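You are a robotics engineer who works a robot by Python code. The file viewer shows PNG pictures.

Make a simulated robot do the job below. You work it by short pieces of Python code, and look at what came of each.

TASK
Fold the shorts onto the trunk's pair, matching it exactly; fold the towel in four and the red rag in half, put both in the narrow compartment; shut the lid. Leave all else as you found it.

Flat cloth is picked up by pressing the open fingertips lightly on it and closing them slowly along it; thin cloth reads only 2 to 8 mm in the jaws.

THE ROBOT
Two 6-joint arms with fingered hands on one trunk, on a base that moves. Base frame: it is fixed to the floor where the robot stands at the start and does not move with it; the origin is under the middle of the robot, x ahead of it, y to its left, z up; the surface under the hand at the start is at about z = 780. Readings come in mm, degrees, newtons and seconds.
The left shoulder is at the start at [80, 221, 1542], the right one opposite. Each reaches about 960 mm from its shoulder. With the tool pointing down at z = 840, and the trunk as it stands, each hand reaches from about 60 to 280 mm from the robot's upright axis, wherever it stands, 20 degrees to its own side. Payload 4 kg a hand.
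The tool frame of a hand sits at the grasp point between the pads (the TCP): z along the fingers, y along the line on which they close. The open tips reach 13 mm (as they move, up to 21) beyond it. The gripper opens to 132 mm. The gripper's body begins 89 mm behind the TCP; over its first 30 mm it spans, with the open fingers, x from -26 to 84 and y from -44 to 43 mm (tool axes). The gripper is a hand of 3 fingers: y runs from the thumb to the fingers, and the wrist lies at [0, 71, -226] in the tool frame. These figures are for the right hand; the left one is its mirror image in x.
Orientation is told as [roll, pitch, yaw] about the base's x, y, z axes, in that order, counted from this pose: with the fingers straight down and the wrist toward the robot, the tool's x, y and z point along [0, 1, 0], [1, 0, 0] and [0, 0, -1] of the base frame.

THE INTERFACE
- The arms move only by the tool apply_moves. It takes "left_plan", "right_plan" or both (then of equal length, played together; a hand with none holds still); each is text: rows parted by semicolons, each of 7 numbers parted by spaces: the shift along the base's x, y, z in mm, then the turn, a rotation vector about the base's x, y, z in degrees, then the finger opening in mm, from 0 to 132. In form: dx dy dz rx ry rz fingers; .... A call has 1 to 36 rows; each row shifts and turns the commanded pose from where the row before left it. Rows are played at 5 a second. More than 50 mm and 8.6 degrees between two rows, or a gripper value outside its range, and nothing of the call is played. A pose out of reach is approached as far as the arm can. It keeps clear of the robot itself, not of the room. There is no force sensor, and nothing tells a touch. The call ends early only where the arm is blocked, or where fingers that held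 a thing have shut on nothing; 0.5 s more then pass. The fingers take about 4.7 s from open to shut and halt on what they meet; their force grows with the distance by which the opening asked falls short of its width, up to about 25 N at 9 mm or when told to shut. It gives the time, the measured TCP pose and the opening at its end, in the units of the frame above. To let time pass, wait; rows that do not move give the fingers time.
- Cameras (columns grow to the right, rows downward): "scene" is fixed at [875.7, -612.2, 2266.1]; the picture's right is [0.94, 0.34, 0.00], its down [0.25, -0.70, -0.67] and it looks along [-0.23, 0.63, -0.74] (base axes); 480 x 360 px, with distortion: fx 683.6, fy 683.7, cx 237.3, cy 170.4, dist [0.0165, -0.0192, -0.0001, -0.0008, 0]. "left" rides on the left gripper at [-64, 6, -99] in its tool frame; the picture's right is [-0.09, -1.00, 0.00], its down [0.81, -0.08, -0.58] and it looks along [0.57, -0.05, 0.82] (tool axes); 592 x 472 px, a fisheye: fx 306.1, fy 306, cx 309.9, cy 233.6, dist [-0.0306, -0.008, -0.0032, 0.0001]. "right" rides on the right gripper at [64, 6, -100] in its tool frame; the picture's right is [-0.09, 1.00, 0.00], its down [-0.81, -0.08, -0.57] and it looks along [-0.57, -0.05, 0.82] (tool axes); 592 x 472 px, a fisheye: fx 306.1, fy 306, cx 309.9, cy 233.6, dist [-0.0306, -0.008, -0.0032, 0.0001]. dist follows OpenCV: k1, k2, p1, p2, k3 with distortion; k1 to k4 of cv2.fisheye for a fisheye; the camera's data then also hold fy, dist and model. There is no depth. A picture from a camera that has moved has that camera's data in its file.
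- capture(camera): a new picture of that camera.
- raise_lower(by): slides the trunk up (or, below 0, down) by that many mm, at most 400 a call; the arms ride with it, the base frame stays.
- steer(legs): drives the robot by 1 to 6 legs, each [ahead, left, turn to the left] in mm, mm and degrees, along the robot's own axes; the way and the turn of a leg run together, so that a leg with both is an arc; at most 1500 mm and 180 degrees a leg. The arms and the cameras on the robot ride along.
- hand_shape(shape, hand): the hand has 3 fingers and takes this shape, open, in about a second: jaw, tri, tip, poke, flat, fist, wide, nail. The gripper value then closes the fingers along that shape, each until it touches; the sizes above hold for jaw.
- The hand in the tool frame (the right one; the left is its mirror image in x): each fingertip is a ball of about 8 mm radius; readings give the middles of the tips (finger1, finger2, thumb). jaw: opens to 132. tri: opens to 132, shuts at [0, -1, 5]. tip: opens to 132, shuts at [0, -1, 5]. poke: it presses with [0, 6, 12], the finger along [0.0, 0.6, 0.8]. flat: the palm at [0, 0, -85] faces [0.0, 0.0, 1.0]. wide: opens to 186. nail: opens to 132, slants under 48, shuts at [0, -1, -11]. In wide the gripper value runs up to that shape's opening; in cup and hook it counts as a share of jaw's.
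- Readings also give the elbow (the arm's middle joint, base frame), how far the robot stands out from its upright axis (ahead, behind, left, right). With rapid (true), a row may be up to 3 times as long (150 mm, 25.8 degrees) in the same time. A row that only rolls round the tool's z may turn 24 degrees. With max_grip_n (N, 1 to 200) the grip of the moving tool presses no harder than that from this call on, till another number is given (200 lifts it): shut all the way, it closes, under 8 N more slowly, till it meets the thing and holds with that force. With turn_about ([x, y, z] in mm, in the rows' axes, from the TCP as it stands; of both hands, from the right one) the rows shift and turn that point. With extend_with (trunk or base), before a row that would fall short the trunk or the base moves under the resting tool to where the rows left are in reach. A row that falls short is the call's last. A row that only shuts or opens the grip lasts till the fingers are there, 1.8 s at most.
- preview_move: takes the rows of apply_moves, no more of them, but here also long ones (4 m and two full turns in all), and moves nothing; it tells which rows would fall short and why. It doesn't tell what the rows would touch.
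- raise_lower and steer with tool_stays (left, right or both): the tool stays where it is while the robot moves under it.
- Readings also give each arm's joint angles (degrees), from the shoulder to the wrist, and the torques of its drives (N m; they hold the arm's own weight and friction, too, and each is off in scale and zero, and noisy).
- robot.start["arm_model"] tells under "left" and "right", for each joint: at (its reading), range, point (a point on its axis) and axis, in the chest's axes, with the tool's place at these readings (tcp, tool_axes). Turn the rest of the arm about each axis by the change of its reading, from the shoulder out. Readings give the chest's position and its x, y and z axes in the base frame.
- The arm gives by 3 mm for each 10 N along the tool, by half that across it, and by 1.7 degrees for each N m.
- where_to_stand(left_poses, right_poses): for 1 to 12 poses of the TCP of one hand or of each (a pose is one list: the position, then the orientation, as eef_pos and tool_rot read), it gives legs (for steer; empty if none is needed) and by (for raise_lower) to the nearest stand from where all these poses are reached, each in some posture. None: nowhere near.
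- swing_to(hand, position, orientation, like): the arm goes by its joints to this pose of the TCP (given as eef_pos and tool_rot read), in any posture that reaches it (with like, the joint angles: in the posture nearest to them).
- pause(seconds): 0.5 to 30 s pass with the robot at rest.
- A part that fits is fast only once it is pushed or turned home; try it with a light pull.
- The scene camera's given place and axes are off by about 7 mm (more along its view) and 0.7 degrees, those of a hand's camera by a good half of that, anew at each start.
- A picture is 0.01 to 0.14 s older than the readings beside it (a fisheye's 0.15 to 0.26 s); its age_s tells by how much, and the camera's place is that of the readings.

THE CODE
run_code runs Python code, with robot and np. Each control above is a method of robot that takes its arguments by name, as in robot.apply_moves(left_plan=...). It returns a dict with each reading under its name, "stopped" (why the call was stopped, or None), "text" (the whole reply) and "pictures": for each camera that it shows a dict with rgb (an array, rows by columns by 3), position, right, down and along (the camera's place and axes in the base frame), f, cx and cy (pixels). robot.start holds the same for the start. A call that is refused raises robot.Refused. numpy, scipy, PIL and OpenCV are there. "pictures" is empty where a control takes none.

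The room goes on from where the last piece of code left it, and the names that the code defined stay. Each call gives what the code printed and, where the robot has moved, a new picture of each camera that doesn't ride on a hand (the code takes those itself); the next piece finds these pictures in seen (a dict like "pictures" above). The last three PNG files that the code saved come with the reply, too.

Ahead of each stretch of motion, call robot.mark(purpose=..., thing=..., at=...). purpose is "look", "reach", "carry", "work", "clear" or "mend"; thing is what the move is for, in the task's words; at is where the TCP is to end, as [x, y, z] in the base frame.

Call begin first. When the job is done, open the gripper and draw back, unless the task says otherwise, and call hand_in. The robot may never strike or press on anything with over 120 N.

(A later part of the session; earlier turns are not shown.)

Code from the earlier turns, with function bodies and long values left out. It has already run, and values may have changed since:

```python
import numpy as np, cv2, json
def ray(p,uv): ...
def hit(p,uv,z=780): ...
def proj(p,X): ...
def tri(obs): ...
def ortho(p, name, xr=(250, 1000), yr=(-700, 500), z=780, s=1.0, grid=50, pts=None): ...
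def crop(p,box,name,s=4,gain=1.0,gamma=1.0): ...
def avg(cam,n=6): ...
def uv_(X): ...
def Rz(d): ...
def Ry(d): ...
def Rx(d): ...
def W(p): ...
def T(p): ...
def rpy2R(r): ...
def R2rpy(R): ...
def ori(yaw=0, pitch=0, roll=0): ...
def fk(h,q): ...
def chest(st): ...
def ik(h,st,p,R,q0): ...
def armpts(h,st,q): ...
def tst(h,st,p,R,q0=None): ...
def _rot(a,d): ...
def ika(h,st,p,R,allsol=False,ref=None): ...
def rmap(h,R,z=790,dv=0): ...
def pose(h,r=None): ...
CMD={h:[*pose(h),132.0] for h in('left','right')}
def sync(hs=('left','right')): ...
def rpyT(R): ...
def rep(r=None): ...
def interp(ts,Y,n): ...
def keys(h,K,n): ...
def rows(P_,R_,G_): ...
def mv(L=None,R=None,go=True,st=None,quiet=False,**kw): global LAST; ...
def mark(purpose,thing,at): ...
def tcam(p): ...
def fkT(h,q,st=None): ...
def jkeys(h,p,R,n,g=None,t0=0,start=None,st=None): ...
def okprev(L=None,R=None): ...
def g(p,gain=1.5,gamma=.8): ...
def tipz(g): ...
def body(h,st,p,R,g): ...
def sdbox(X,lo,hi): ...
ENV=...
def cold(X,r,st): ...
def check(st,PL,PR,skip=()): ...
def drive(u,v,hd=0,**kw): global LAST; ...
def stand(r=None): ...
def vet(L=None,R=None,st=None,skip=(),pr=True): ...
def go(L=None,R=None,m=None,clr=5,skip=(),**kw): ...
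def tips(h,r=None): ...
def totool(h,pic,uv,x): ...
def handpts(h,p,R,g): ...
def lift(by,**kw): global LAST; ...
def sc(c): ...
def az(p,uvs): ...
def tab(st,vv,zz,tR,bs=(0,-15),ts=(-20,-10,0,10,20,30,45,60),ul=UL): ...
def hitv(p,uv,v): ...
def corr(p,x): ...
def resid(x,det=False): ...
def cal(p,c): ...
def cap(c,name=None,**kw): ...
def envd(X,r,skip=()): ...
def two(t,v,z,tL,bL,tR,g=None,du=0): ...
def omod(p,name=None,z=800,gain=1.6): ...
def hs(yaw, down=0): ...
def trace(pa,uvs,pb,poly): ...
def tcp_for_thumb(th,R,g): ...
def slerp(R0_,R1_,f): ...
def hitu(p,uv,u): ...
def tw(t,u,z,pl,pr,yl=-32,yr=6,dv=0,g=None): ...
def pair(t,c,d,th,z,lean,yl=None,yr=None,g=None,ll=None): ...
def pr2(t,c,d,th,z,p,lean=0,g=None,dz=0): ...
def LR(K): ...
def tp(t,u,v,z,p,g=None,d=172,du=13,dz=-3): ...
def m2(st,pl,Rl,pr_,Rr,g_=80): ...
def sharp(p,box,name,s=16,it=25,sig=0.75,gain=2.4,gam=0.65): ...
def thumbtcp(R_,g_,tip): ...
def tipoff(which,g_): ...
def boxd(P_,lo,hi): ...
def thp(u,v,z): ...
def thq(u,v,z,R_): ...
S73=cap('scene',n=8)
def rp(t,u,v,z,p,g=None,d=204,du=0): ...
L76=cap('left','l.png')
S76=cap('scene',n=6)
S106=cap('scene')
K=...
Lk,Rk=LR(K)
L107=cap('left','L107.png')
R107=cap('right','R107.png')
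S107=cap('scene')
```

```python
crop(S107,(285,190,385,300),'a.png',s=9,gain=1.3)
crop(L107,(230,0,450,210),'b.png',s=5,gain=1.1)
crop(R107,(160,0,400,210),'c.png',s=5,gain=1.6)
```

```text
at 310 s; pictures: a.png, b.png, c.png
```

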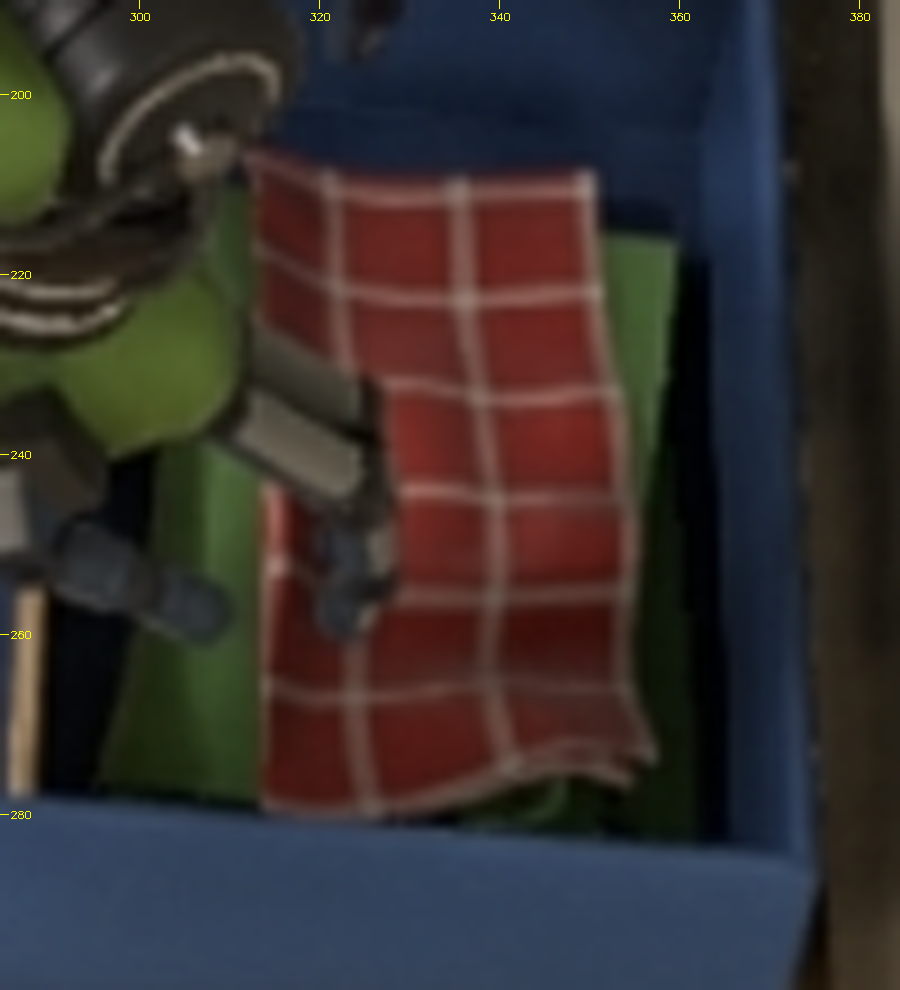

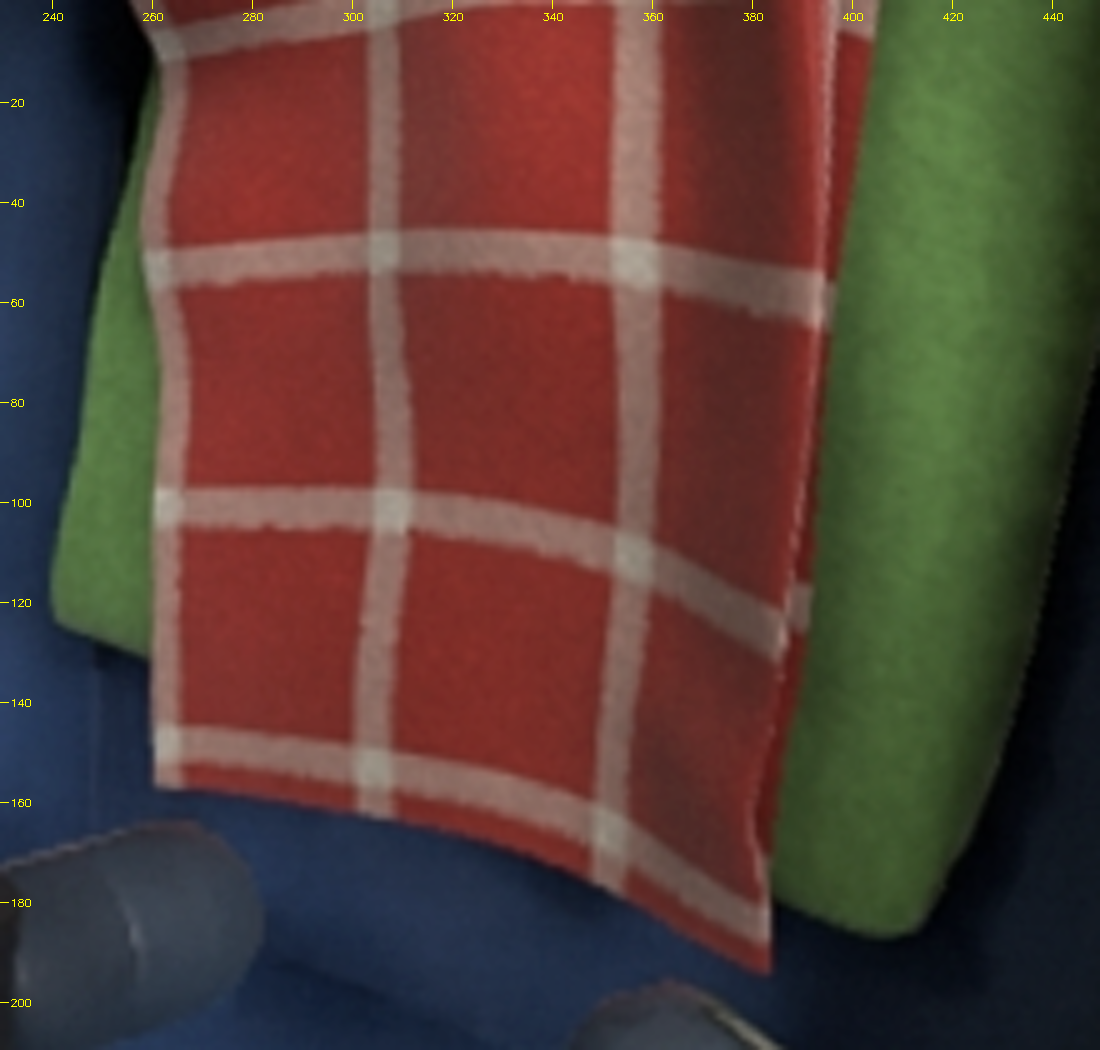

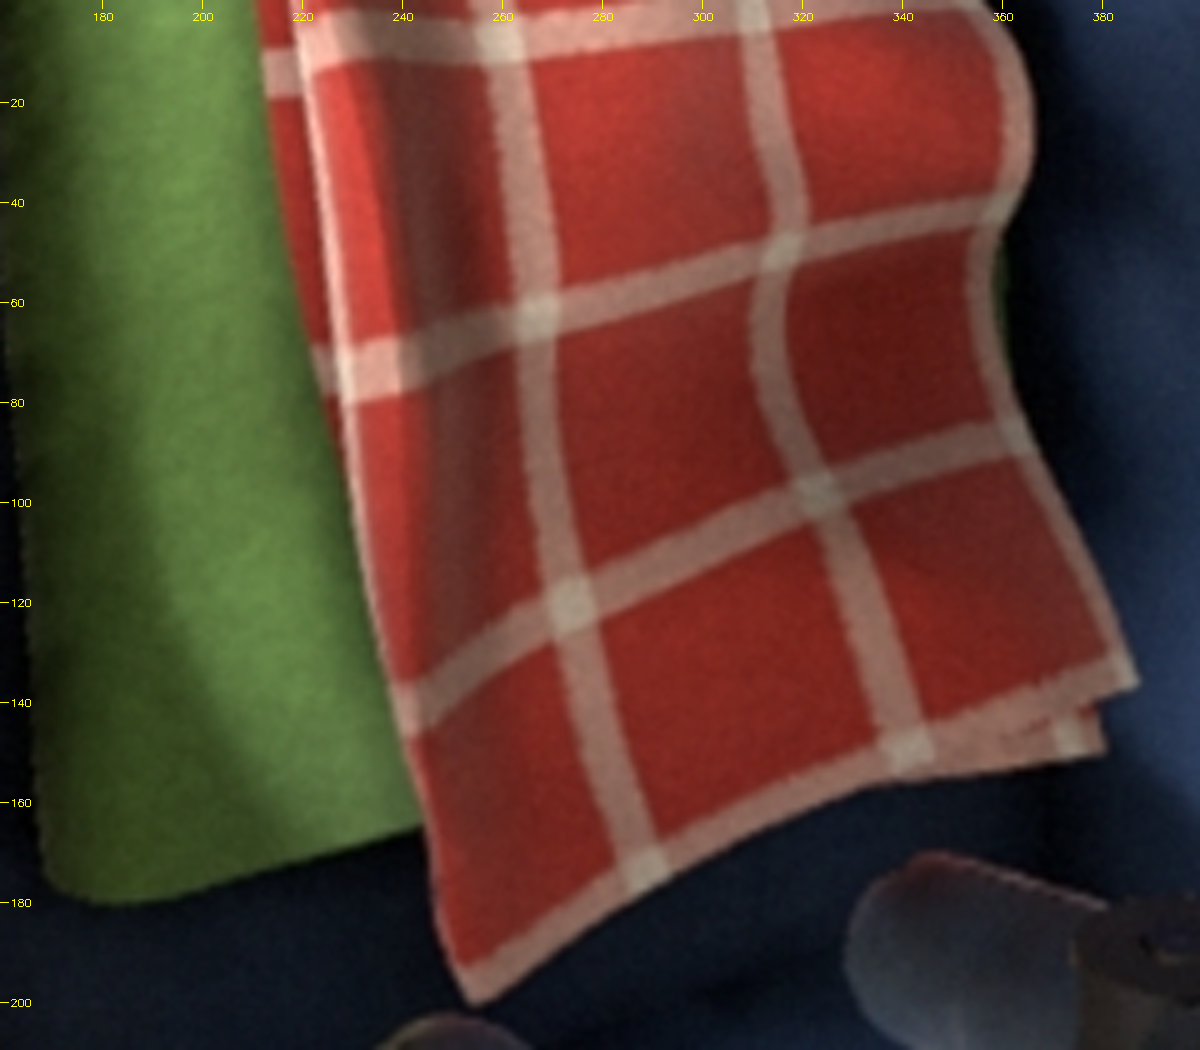

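```python
P={'Lfold':[(L107,(383,194)),(S107,(312,206))],'Lopen':[(L107,(260,157)),(S107,(350.5,208.5))],
'Lx1':[(L107,(352,165)),(S107,(321.3,210.3))],'Lx2':[(L107,(304,153)),(S107,(335.5,211))],
'Lx3':[(L107,(356,111)),(S107,(322,222))],'Lx4':[(L107,(308,101)),(S107,(336,223))],
'Lx5':[(L107,(307,50)),(S107,(338,233.7))],
'Rfold':[(R107,(255,200)),(S107,(313.5,279))],'Ropen':[(R107,(387,136)),(S107,(357.5,274))],'Ropen2':[(R107,(380,149)),(S107,(354.8,276.5))],
'Rx1':[(R107,(323,98)),(S107,(339.5,266))],'Rx2':[(R107,(274,121)),(S107,(324,267))],'Rx3':[(R107,(316,50)),(S107,(339.5,255.5))],'Rx4':[(R107,(341,149)),(S107,(341,275))],'Rx5':[(R107,(288,173)),(S107,(325,279))],
'Rf2':[(R107,(241,143)),(S107,(314,266))],'Rf3':[(R107,(229,75)),(S107,(315,252.5))]}
for k,v in P.items(): print(k,tri(v))
```

```text
Lfold (array([786.5, 386.9, 817.6]), [1.1, 1.1])
Lopen (array([893.4, 391. , 813.8]), [0.1, 0.1])
Lx1 (array([812.3, 374.5, 816.4]), [1.1, 1.1])
Lx2 (array([851.7, 377.2, 814.4]), [0.8, 0.8])
Lx3 (array([815.4, 336.8, 813.8]), [0.1, 0.1])
Lx4 (array([853.1, 337.4, 812.4]), [0.4, 0.4])
Lx5 (array([857.5, 300.2, 813.5]), [0.9, 0.9])
Rfold (array([793.8, 136.3, 836.1]), [0.5, 0.5])
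Ropen (array([901.6, 156.3, 842.1]), [0.4, 0.4])
Ropen2 (array([894.3, 147.6, 842.6]), [0.8, 0.8])
Rx1 (array([859.1, 189.1, 823.9]), [0.6, 0.6])
Rx2 (array([819.6, 180.9, 826.6]), [0.5, 0.5])
Rx3 (array([859.7, 224.2, 820.3]), [1.0, 1.0])
Rx4 (array([861.4, 153.3, 837.3]), [0.0, 0.0])
Rx5 (array([822.7, 143.6, 828.9]), [0.2, 0.2])
Rf2 (array([793.4, 175.3, 835.8]), [0.7, 0.7])
Rf3 (array([794.4, 216.8, 835.9]), [1.8, 1.8])
at 310 s; pictures: none, as the robot has not moved
```

```python
names=[k for k,v in globals().items() if isinstance(v,dict) and 'rgb' in v]
print(names)
```

```text
['S0', 'L0', 'R0', 'R2', 'S0t', 'L0t', 'R0t', 'L1', 'R1', 'S1', 'L2', 'S2', 'L3', 'R3', 'L4', 'R4', 'L5', 'R5', 'L6', 'R6', 'L7', 'R7', 'L8', 'R8', 'L9', 'R9', 'L10', 'R10', 'L11', 'R11', 'L12', 'R12', 'L13', 'R13', 'L14', 'R14', 'S14', 'Sc', 'Rc', 'Lc', 'SM', 'L15', 'R15', 'S15', 'L16', 'R16', 'S16', 'L17', 'R17', 'S17', 'L18', 'R18', 'S18', 'L19', 'S19', 'L20', 'R20', 'S20', 'L21', 'R21', 'S21', 'L22', 'S22', 'R0c', 'L2c', 'R13c', 'L0c', 'L1c', 'L7c', 'R14c', 'L8c', 'L6c', 'R23', 'S23', 'L24', 'L25', 'L26', 'R26', 'L27', 'R27', 'S27', 'L28', 'R28', 'S28', 'R29', 'S29', 'R30', 'S30', 'pl', 'L31', 'R31', 'S31', 'L32', 'R32', 'S32', 'L33', 'R33', 'S33', 'L34', 'R34', 'S34', 'pr', 'ps', 'L35', 'R35', 'S35', 'L36', 'R36', 'S36', 'L37', 'R37', 'S37', 'L38', 'R38', 'L39', 'R39', 'L40', 'R40', 'L41', 'R41', 'S41', 'L42', 'R42', 'S42', 'L43', 'R43', 'S43', 'L44', 'R44', 'S44', 'R45', 'R46', 'L46', 'R47', 'R48', 'L49', 'R49', 'L50', 'R50', 'S50', 'L51', 'R51', 'S51', 'L52', 'R52', 'S52', 'L53', 'R53', 'S53', 'L54', 'L55', 'R55', 'S55', 'L56', 'R56', 'S56', 'L57', 'S57', 'L58', 'S58', 'L59', 'S59', 'L60', 'S60', 'L61', 'R61', 'S61', 'L62', 'S62', 'L63', 'S63', 'L64', 'S64', 'R64', 'L65', 'S65',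 'L66', 'S66', 'L67', 'R67', 'L68', 'R68', 'L69', 'R69', 'S69', 'L70', 'S70', 'L71', 'S71', 'L72', 'S72', 'L73', 'R73', 'S73', 'L74', 'R74', 'L75', 'R75', 'L76', 'R76', 'S76', 'L77', 'R77', 'L78', 'R78', 'S78', 'S106', 'L106', 'R106', 'L107', 'R107', 'S107']
at 310 s; pictures: none, as the robot has not moved
```

```python
crop(S76,(285,190,385,300),'a.png',s=9,gain=1.5)
crop(S73,(285,190,385,300),'b.png',s=9,gain=1.5)
crop(S107,(315,255,375,290),'c.png',s=16,gain=2.2)
```

```text
at 310 s; pictures: a.png, b.png, c.png
```

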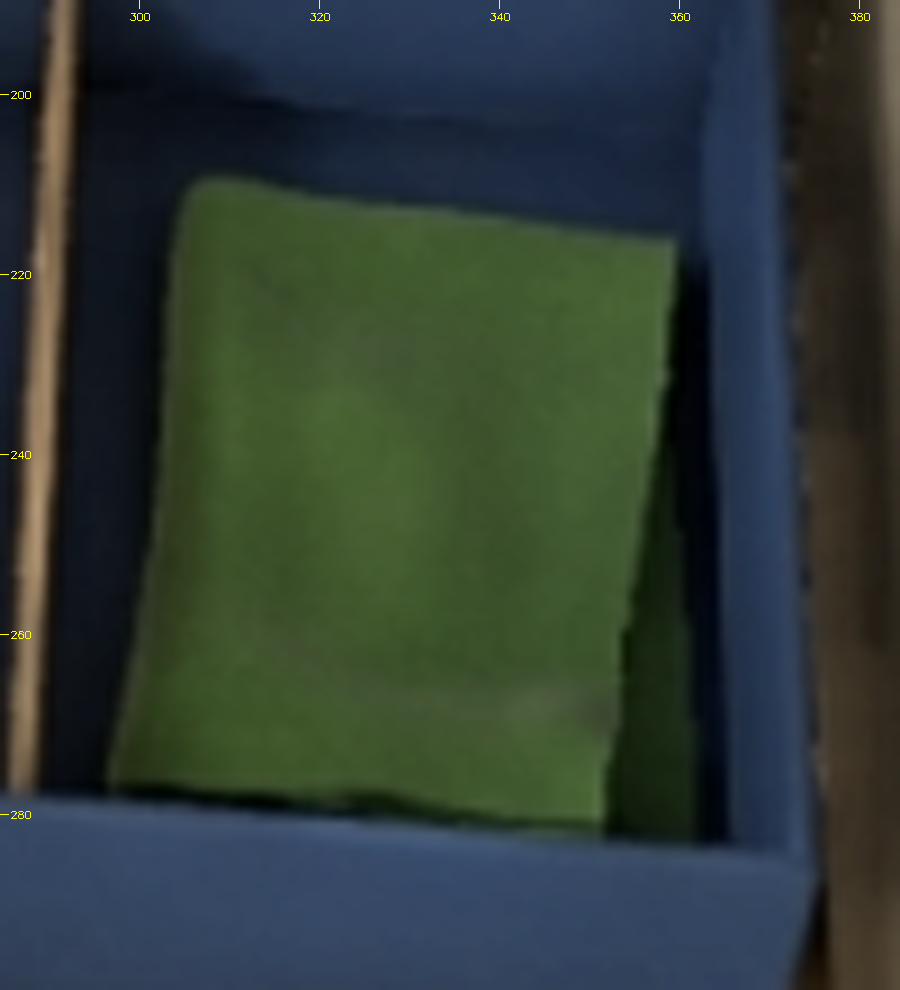

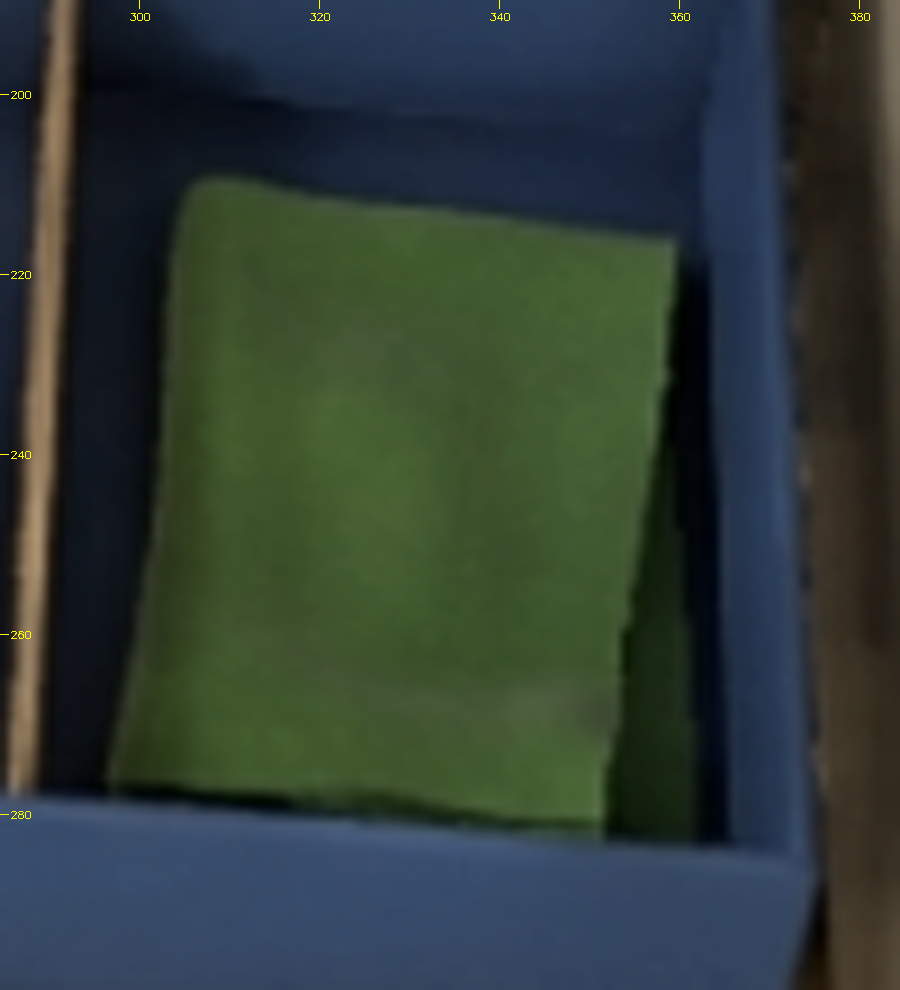

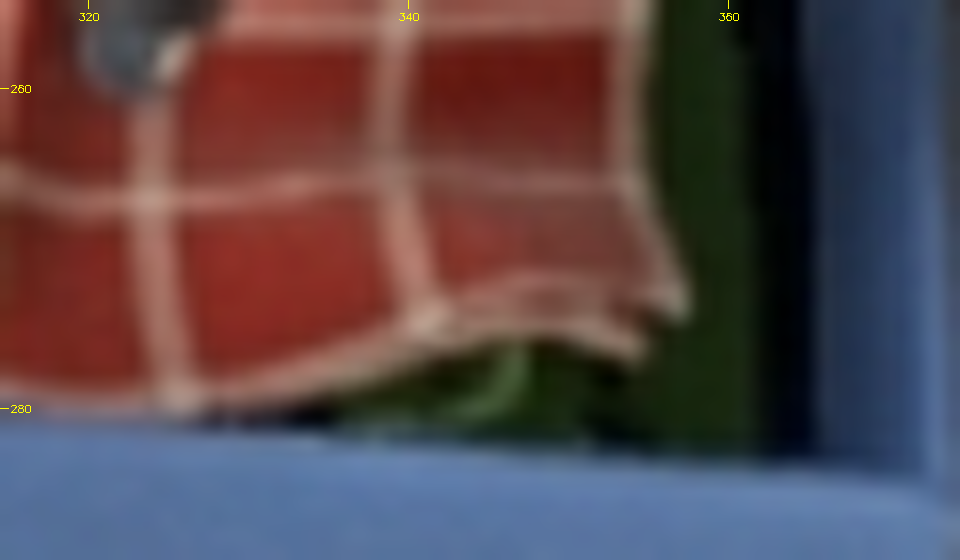

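```python
H=np.array([645,482,1275.])
def inview(p,X):
    try:
        uv=np.array(proj(p,X)).ravel()
    except Exception as e: return None
    h,w=p['rgb'].shape[:2]
    d=np.array(X)-np.array(p['position']); 
    if d@np.array(p['along'])<0.3*np.linalg.norm(d): return None
    return (uv.round(), round(np.linalg.norm(d))) if 0<=uv[0]<w and 0<=uv[1]<h else None
for k in names:
    if k[0] in 'LR':
        r=inview(globals()[k],H)
        if r is not None: print(k,r,np.round(globals()[k]['position']))
crop(L76,(30,300,150,450),'a.png',s=7,gain=1.3)
crop(S107,(230,35,310,75),'b.png',s=14,gain=1.5)
```

```text
L73 (array([ 74., 462.]), 646) [ 360.  -43. 1030.]
L76 (array([ 70., 384.]), 534) [ 352.   83. 1076.]
at 310 s; pictures: a.png, b.png
```

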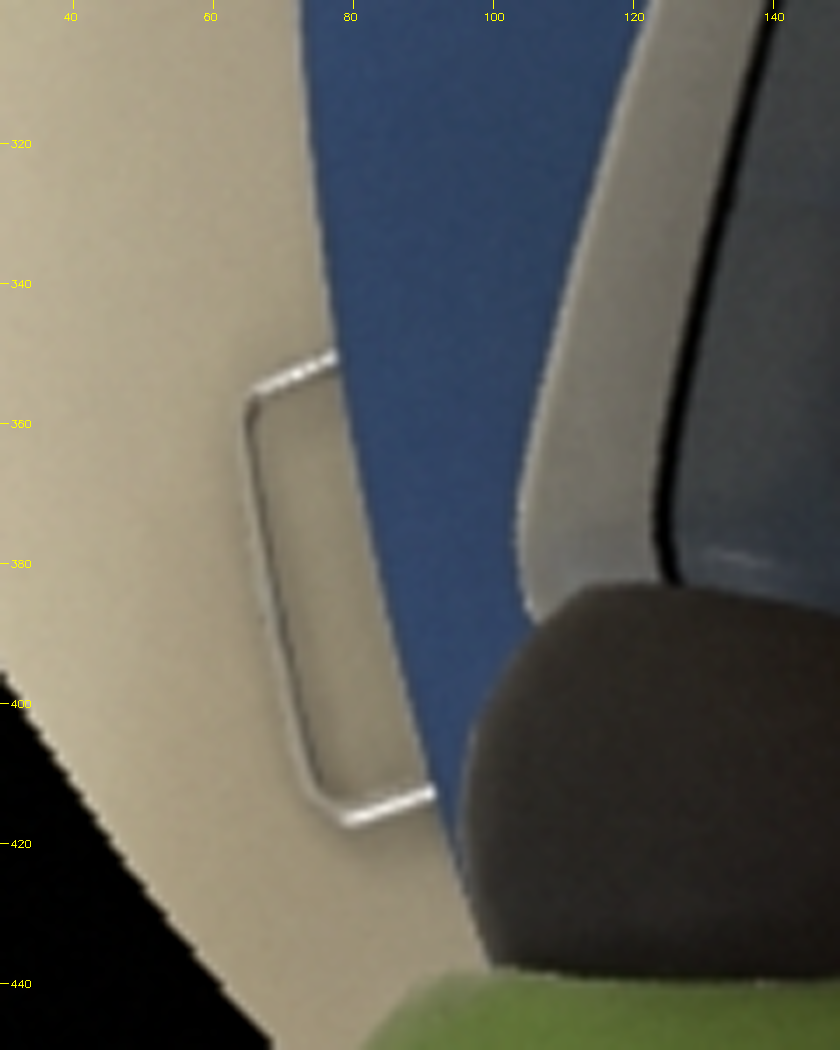

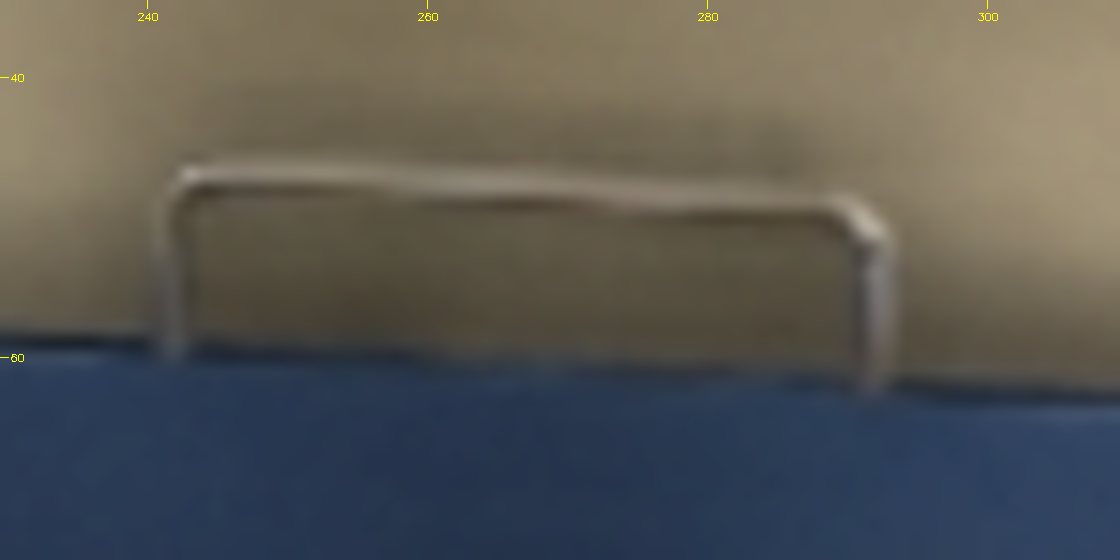

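```python
Q={'far foot':[(L76,(78,350.3)),(S107,(291.7,62.6))],'near foot':[(L76,(91.6,412.6)),(S107,(241.9,60))],
'far top':[(L76,(64,356)),(S107,(291.8,49.6))],'near top':[(L76,(76,417.8)),(S107,(242.0,46.6))]}
for k,v in Q.items(): print(k,tri(v))
crop(L76,(0,0,592,472),'a.png',s=2,gain=1.2)
crop(S76,(130,30,410,320),'b.png',s=4,gain=1.5)
print(ENV)
```

```text
far foot (array([ 702.8,  475.6, 1242.3]), [1.4, 1.4])
near foot (array([ 582.5,  475.3, 1242.3]), [2.0, 2.0])
far top (array([ 702. ,  479. , 1276.8]), [0.1, 0.1])
near top (array([ 583.1,  480.4, 1277.4]), [0.9, 0.9])
{'table': ((254, -728, 752), (955, 460, 781)), 'tfront': ((350, 92, 778), (936, 101, 888)), 'tnear': ((350, 92, 778), (359, 438, 888)), 'tfar': ((927, 92, 778), (936, 438, 888)), 'tback': ((350, 429, 778), (936, 438, 890)), 'div': ((723, 95, 778), (733, 432, 857)), 'wallb': ((955, -2000, 0), (1100, 600, 2500)), 'walll': ((-1000, 490, 0), (1100, 600, 2500))}
at 310 s; pictures: a.png, b.png
```

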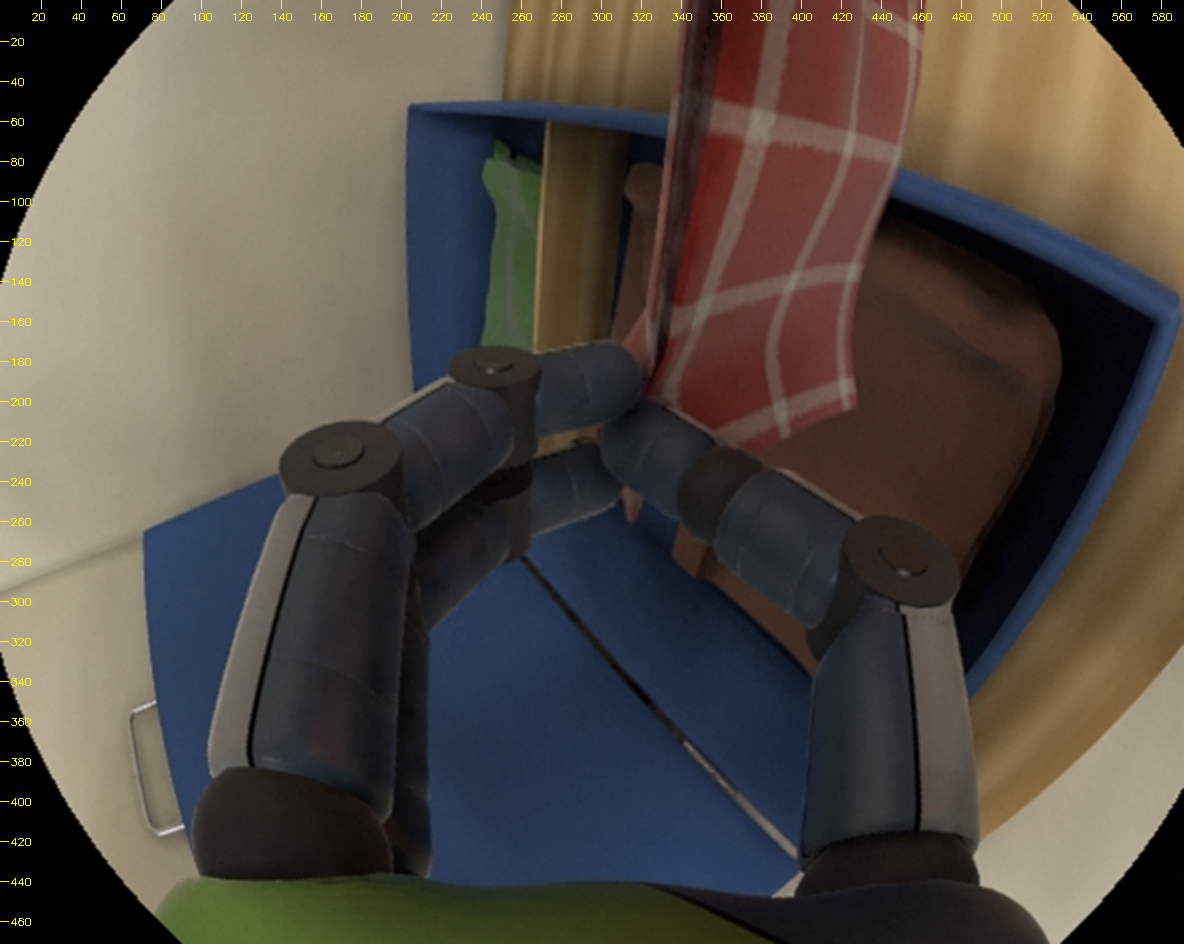

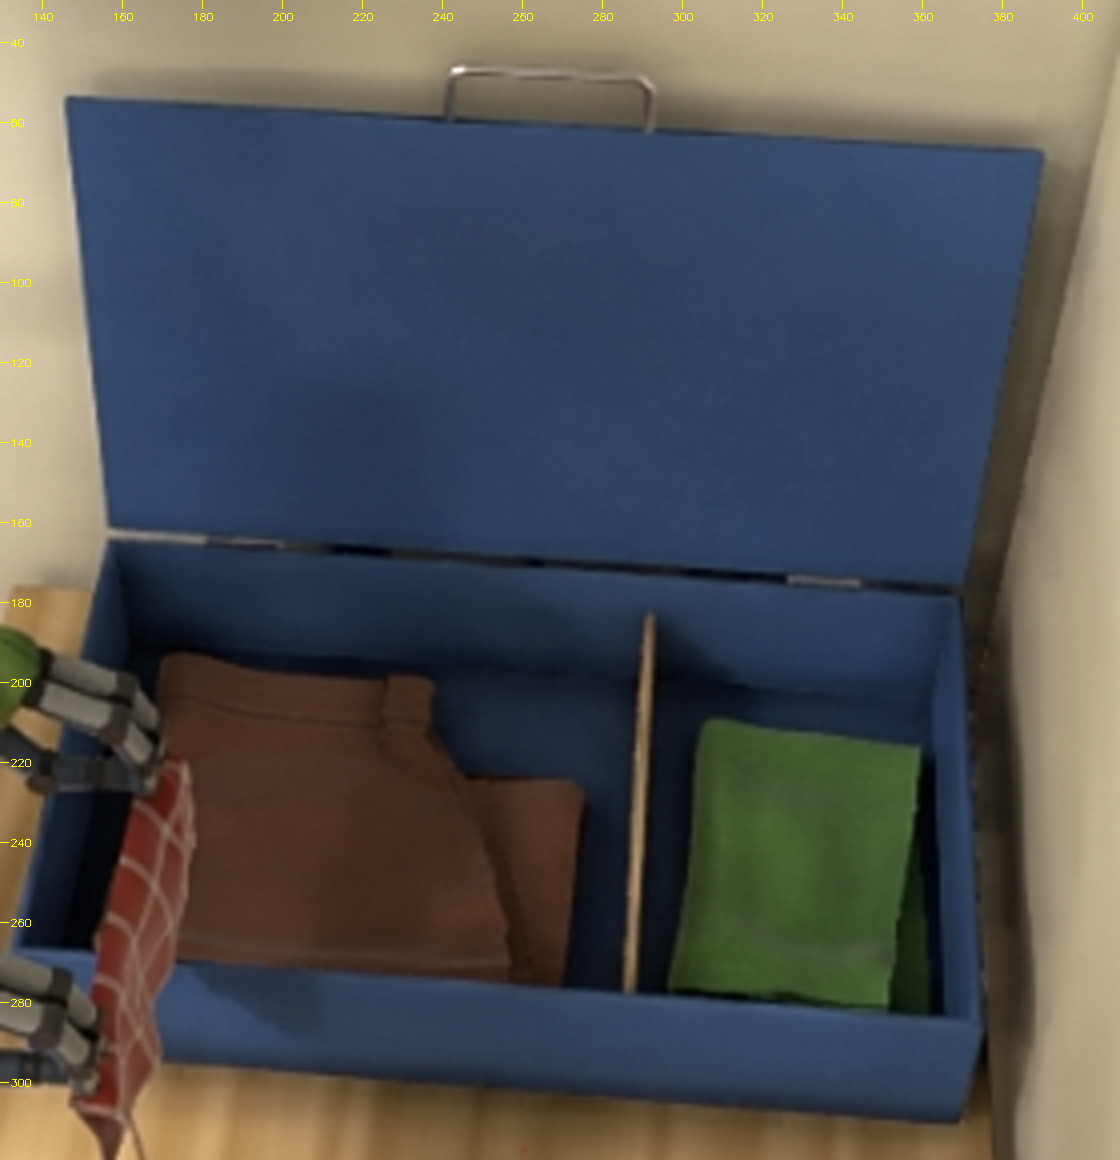

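```python
for z in (820,833):
    print(z,np.round(hit(L107,[(383,194),(386,128),(394,60),(396,2),(404,5),(260,157),(260,100),(259,53)],z)).tolist())
print('R',np.round(hit(R107,[(255,200),(241,143),(229,75),(220,5)],836)).tolist(),np.round(hit(R107,[(212,5),(222,73)],826)).tolist())
# wall corner
def ray(p,uv):
    X=np.array(hit(p,[uv],p['position'][2]-100 if True else 0))[0]; d=X-np.array(p['position']); return d/np.linalg.norm(d)
for uv in [(0,295.5),(30,283),(60,272.5)]:
    print('L76',np.round(hitu(L76,[uv],955),1))
crop(S107,(370,0,440,200),'a.png',s=6,gain=1.5)
crop(L76,(0,240,120,320),'b.png',s=8,gain=1.0)
K=[rp(3,822,260,862,-20,0,d=182),rp(5,820,260,841,-16,0,d=182),rp(8,795,260,839,-16,0,d=182),rp(10,800,260,866,-20,0,d=182)]
for i in range(1,len(K)+1):
    Lk,Rk=LR(K[:i]); r=vet(Lk,Rk)
print(tipoff('t',0),tipoff('a',0))
```

```text
820 [[785.0, 385.0, 820.0], [792.0, 341.0, 820.0], [794.0, 298.0, 820.0], [797.0, 261.0, 820.0], [792.0, 262.0, 820.0], [888.0, 388.0, 820.0], [890.0, 341.0, 820.0], [893.0, 304.0, 820.0]]
833 [[782.0, 379.0, 833.0], [788.0, 338.0, 833.0], [790.0, 298.0, 833.0], [793.0, 263.0, 833.0], [788.0, 264.0, 833.0], [878.0, 381.0, 833.0], [879.0, 338.0, 833.0], [882.0, 303.0, 833.0]]
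R [[794.0, 136.0, 836.0], [793.0, 175.0, 836.0], [793.0, 216.0, 836.0], [793.0, 259.0, 836.0]] [[791.0, 262.0, 826.0], [791.0, 218.0, 826.0]]
Traceback (most recent call last):
  File "code161", line 6, in ray
    X=np.array(hit(p,[uv],p['position'][2]-100 if True else 0))[0]; d=X-np.array(p['position']); return d/np.linalg.norm(d)
               ~~~^^^^^^^^^^^^^^^^^^^^^^^^^^^^^^^^^^^^^^^^^^^^
  File "code2", line 21, in hit
    d=ray(p,uv); o=np.array(p['position'])
  File "code161", line 6, in ray
    X=np.array(hit(p,[uv],p['position'][2]-100 if True else 0))[0]; d=X-np.array(p['position']); return d/np.linalg.norm(d)
               ~~~^^^^^^^^^^^^^^^^^^^^^^^^^^^^^^^^^^^^^^^^^^^^
  File "code2", line 21, in hit
    d=ray(p,uv); o=np.array(p['position'])
RecursionError: maximum recursion depth exceeded
at 310 s; pictures: none, as the robot has not moved
```

```python
import cv2, dis
def ray(p,uv):
    a=np.array(uv,float).reshape(-1,1,2)
    Km=np.array([[p['f'],0,p['cx']],[0,p['fy'],p['cy']],[0,0,1]],float)
    D=np.array(p['dist'],float)
    if 'fish' in str(p['model']): n=cv2.fisheye.undistortPoints(a,Km,D.reshape(4,1)).reshape(-1,2)
    else: n=cv2.undistortPoints(a,Km,D).reshape(-1,2)
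    d=n[:,:1]*np.array(p['right'])+n[:,1:]*np.array(p['down'])+np.array(p['along'])
    return d/np.linalg.norm(d,axis=1,keepdims=True)
print(L107['model'],S107['model'])
print(np.round(hit(L107,[(383,194),(386,128)],820)), tri(Q['far top']))
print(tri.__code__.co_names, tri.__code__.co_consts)
```

```text
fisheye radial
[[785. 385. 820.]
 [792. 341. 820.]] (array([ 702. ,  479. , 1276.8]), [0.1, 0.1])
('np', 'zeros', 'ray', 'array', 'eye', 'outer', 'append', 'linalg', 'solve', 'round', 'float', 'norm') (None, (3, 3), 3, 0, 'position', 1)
at 310 s; pictures: none, as the robot has not moved
```

```python
for uv in [(0,295.5),(30,283),(60,272.5)]:
    print('L76',np.round(hitu(L76,[uv],955),1))
crop(S107,(370,0,440,200),'a.png',s=6,gain=1.5)
crop(L76,(0,240,120,320),'b.png',s=8,gain=1.0)
K=[rp(3,822,260,862,-20,0,d=182),rp(5,820,260,841,-16,0,d=182),rp(8,795,260,839,-16,0,d=182),rp(10,800,260,866,-20,0,d=182)]
for i in range(1,len(K)+1):
    Lk,Rk=LR(K[:i]); r=vet(Lk,Rk)
print(tipoff('t',0),tipoff('a',0))
```

```text
L76 [[ 955.  492. 1494.]]
L76 [[ 955.  491. 1379.]]
L76 [[ 955.  493. 1284.]]
{'mL': (13, 1), 'mR': (18, 0), 'arms': (10, 3), 'col': (121, 0), 'env': (37, 'Ldiv', 2), 'step': [27.6, 5.3]}
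{'mL': (13, 1), 'mR': (18, 0), 'arms': (10, 3), 'col': (121, 0), 'env': (32, 'Ldiv', 5), 'step': [25.4, 4.7]}
{'mL': (12, 8), 'mR': (18, 0), 'arms': (10, 3), 'col': (121, 0), 'env': (8, 'Ldiv', 8), 'step': [25.4, 4.7]}
{'mL': (11, 10), 'mR': (18, 0), 'arms': (10, 3), 'col': (121, 0), 'env': (8, 'Ldiv', 8), 'step': [25.4, 4.7]}
[ 0. -9.  4.] [12.  8.  5.]
at 310 s; pictures: a.png, b.png
```

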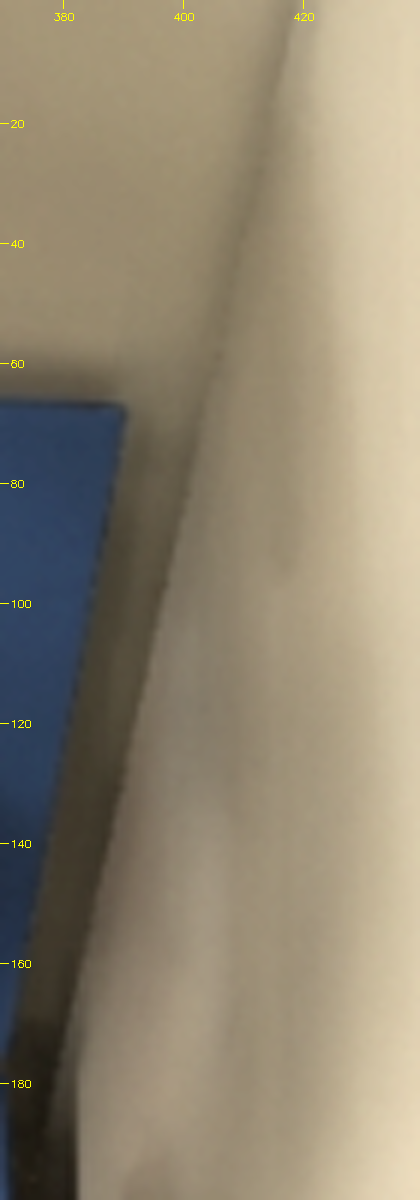

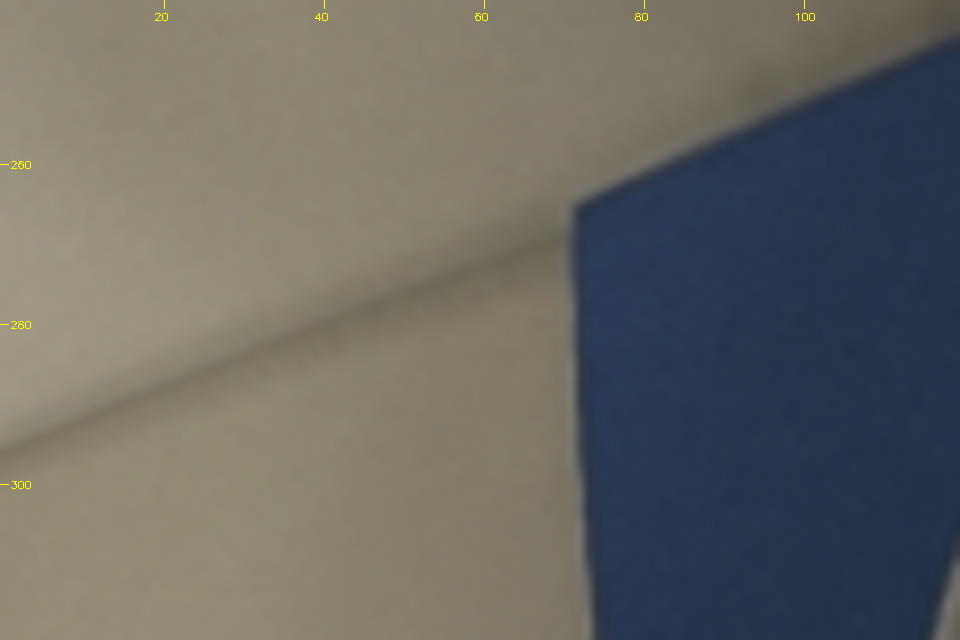

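```python
K=[rp(3,818,260,866,-22,0,d=186),rp(5,820,260,841,-17,0,d=186),rp(8,795,260,839,-16,0,d=186),rp(10,803,260,868,-22,0,d=186)]
Lk,Rk=LR(K)
Lk=[(t,(p[0]-1,p[1],p[2]-(4 if t in(5,8) else 0)),R,g) for t,p,R,g in Lk]
go(Lk,Rk,('work','red rag',(795,353,836)),clr=4)
L108=cap('left','L108.png'); R108=cap('right','R108.png'); S108=cap('scene')
crop(S108,(285,190,385,300),'a.png',s=9,gain=1.3)
```

```text
{'mL': (12, 10), 'mR': (18, 0), 'arms': (14, 3), 'col': (121, 0), 'env': (6, 'Ldiv', 8), 'step': [22.0, 3.7]}
t 312.5 stopped None stand (279.0, 138.3, 0.3, 1539.2)
  left [801.4 351.7 868.5] [  0.3 -21.9  -0.2] dev [-0.6 -1.3  0.5] grip 0.0 tipz [858.4 857.8 858.9] q [  -2.    7.   78.    0. -103.    1.] tq [-1.8 12.   4.2 -0.2 -0.2  0. ]
  right [801.5 164.9 868.5] [  0.1 -21.9  -0.1] dev [-1.5 -2.1  0.5] grip 0.0 tipz [856.8 857.7 858.7] q [-30.  19.  62.   9. -96.  30.] tq [ 0.8 17.6  7.1  0.1  0.4  0.2]
at 313 s; pictures: scene, L108.png, R108.png, a.png
```

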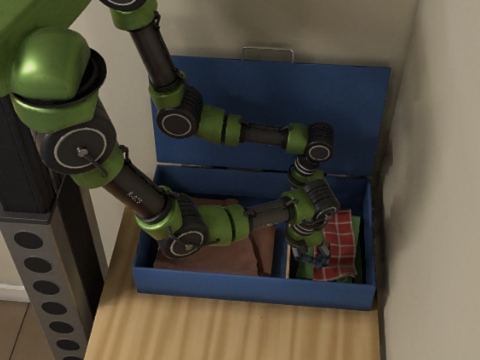

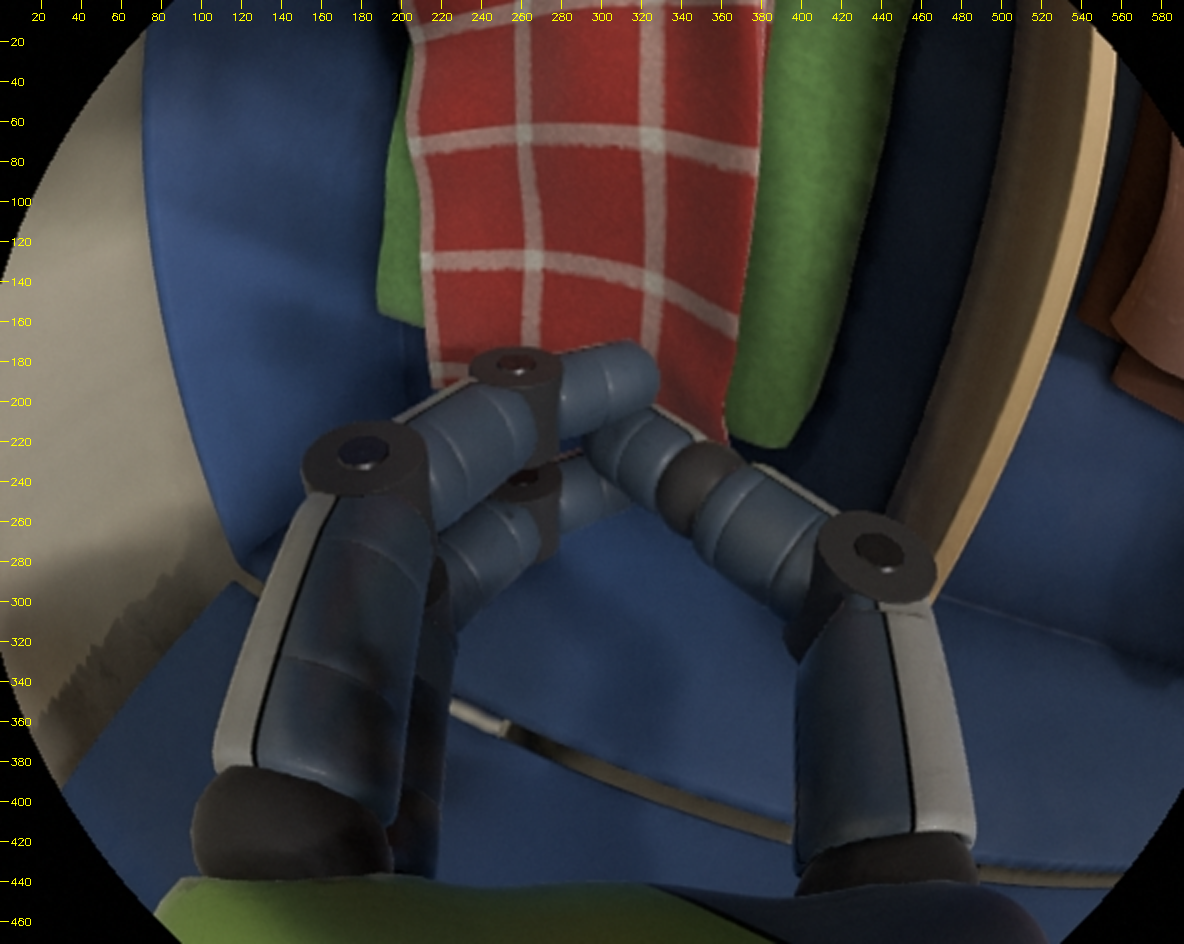

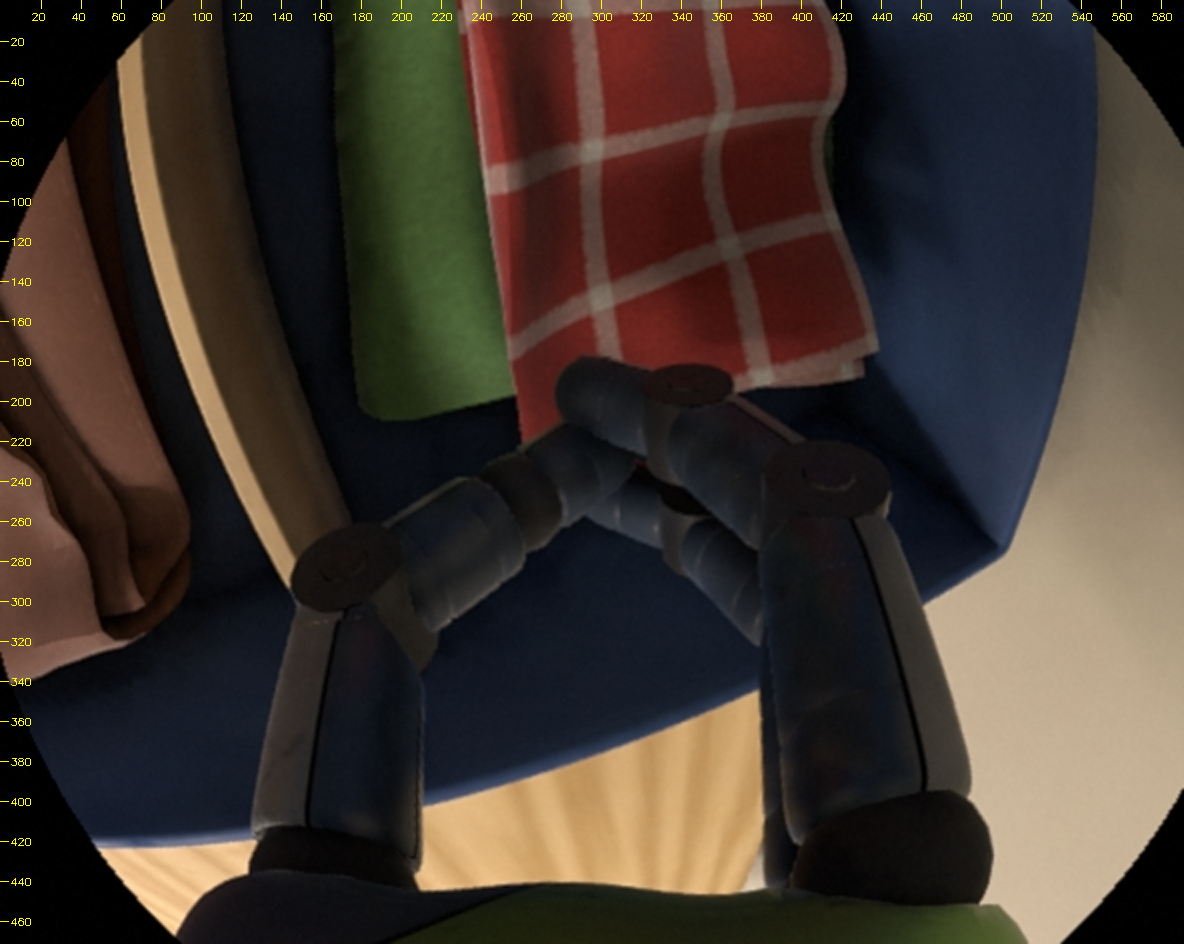

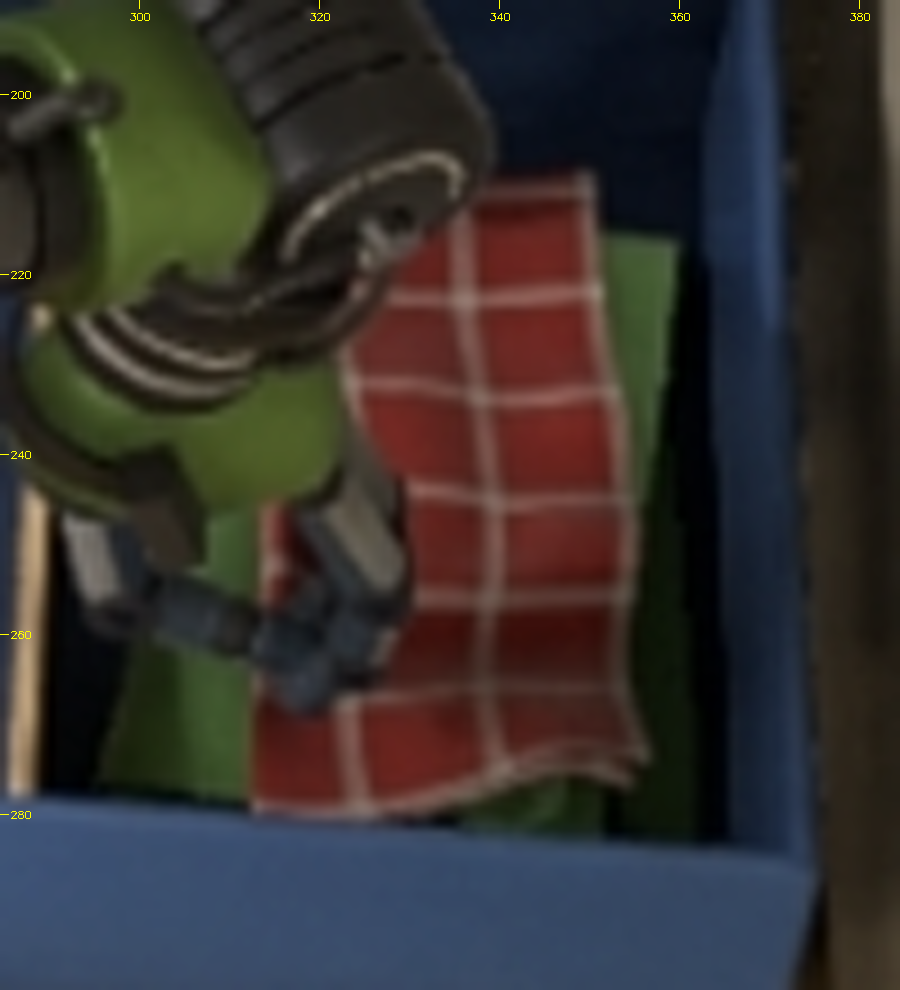

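```python
Rk=[(2,(832,160,850),ori(0,-25),None),(3,(846,158,843),ori(0,-26),None),(7,(892,153,841),ori(0,-29),None),(9,(886,155,880),ori(0,-32),None),(11,(866,158,915),ori(0,-37),None)]
Lk=[(3,(790,352,905),ori(0,-31),None),(7,(765,352,950),ori(0,-41),None),(11,(765,352,950),ori(0,-41),None)]
for i in range(1,6): vet(Lk,Rk[:i]+([(11,)+Rk[i-1][1:]] if i<5 else []))
```

```text
{'mL': (12, 0), 'mR': (19, 0), 'arms': (14, 0), 'col': (80, 7), 'env': (28, 'Ldiv', 0), 'step': [17.4, 3.7]}
{'mL': (12, 0), 'mR': (19, 0), 'arms': (14, 0), 'col': (80, 7), 'env': (28, 'Ldiv', 0), 'step': [21.5, 3.7]}
{'mL': (12, 0), 'mR': (19, 0), 'arms': (14, 0), 'col': (80, 7), 'env': (14, 'Rtfar', 7), 'step': [21.5, 3.7]}
{'mL': (12, 0), 'mR': (19, 0), 'arms': (14, 0), 'col': (80, 7), 'env': (14, 'Rtfar', 7), 'step': [21.5, 3.7]}
{'mL': (12, 0), 'mR': (19, 0), 'arms': (14, 0), 'col': (80, 7), 'env': (14, 'Rtfar', 7), 'step': [24.8, 3.7]}
at 313 s; pictures: none, as the robot has not moved
```

```python
Rk=[(2,(832,160,850),ori(0,-25),None),(3,(846,158,843),ori(0,-26),None),(7,(893,153,841),ori(0,-29),None),(9,(884,156,885),ori(0,-32),None)]
Lk=[(3,(790,352,905),ori(0,-31),None),(9,(765,352,950),ori(0,-41),None)]
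go(Lk,Rk,('mend','towel',(893,153,841)))
R109=cap('right','R109.png'); S109=cap('scene'); L109=cap('left')
crop(S109,(285,190,385,300),'a.png',s=9,gain=1.5)
```

```text
{'mL': (12, 0), 'mR': (19, 0), 'arms': (14, 0), 'col': (80, 9), 'env': (13, 'Rtfar', 7), 'step': [22.5, 3.8]}
t 315.0 stopped None stand (279.1, 138.3, 0.3, 1539.2)
  left [764.6 350.6 950.4] [  0.3 -40.9  -0.2] dev [-0.4 -1.4  0.4] grip 0.0 tipz [941.4 940.8 938. ] q [ -2. -11. 108.  -0. -96.   2.] tq [-2.1  7.   4.3 -0.2  0.1  0.1]
  right [883.2 154.2 884.9] [ -0.2 -31.9   0.1] dev [-0.8 -1.8 -0.1] grip 0.0 tipz [873.9 874.8 875. ] q [-27.  24.  55.   4. -87.  27.] tq [-0.1 18.9  7.  -0.1  0.4  0.3]
at 315 s; pictures: scene, R109.png, a.png
```

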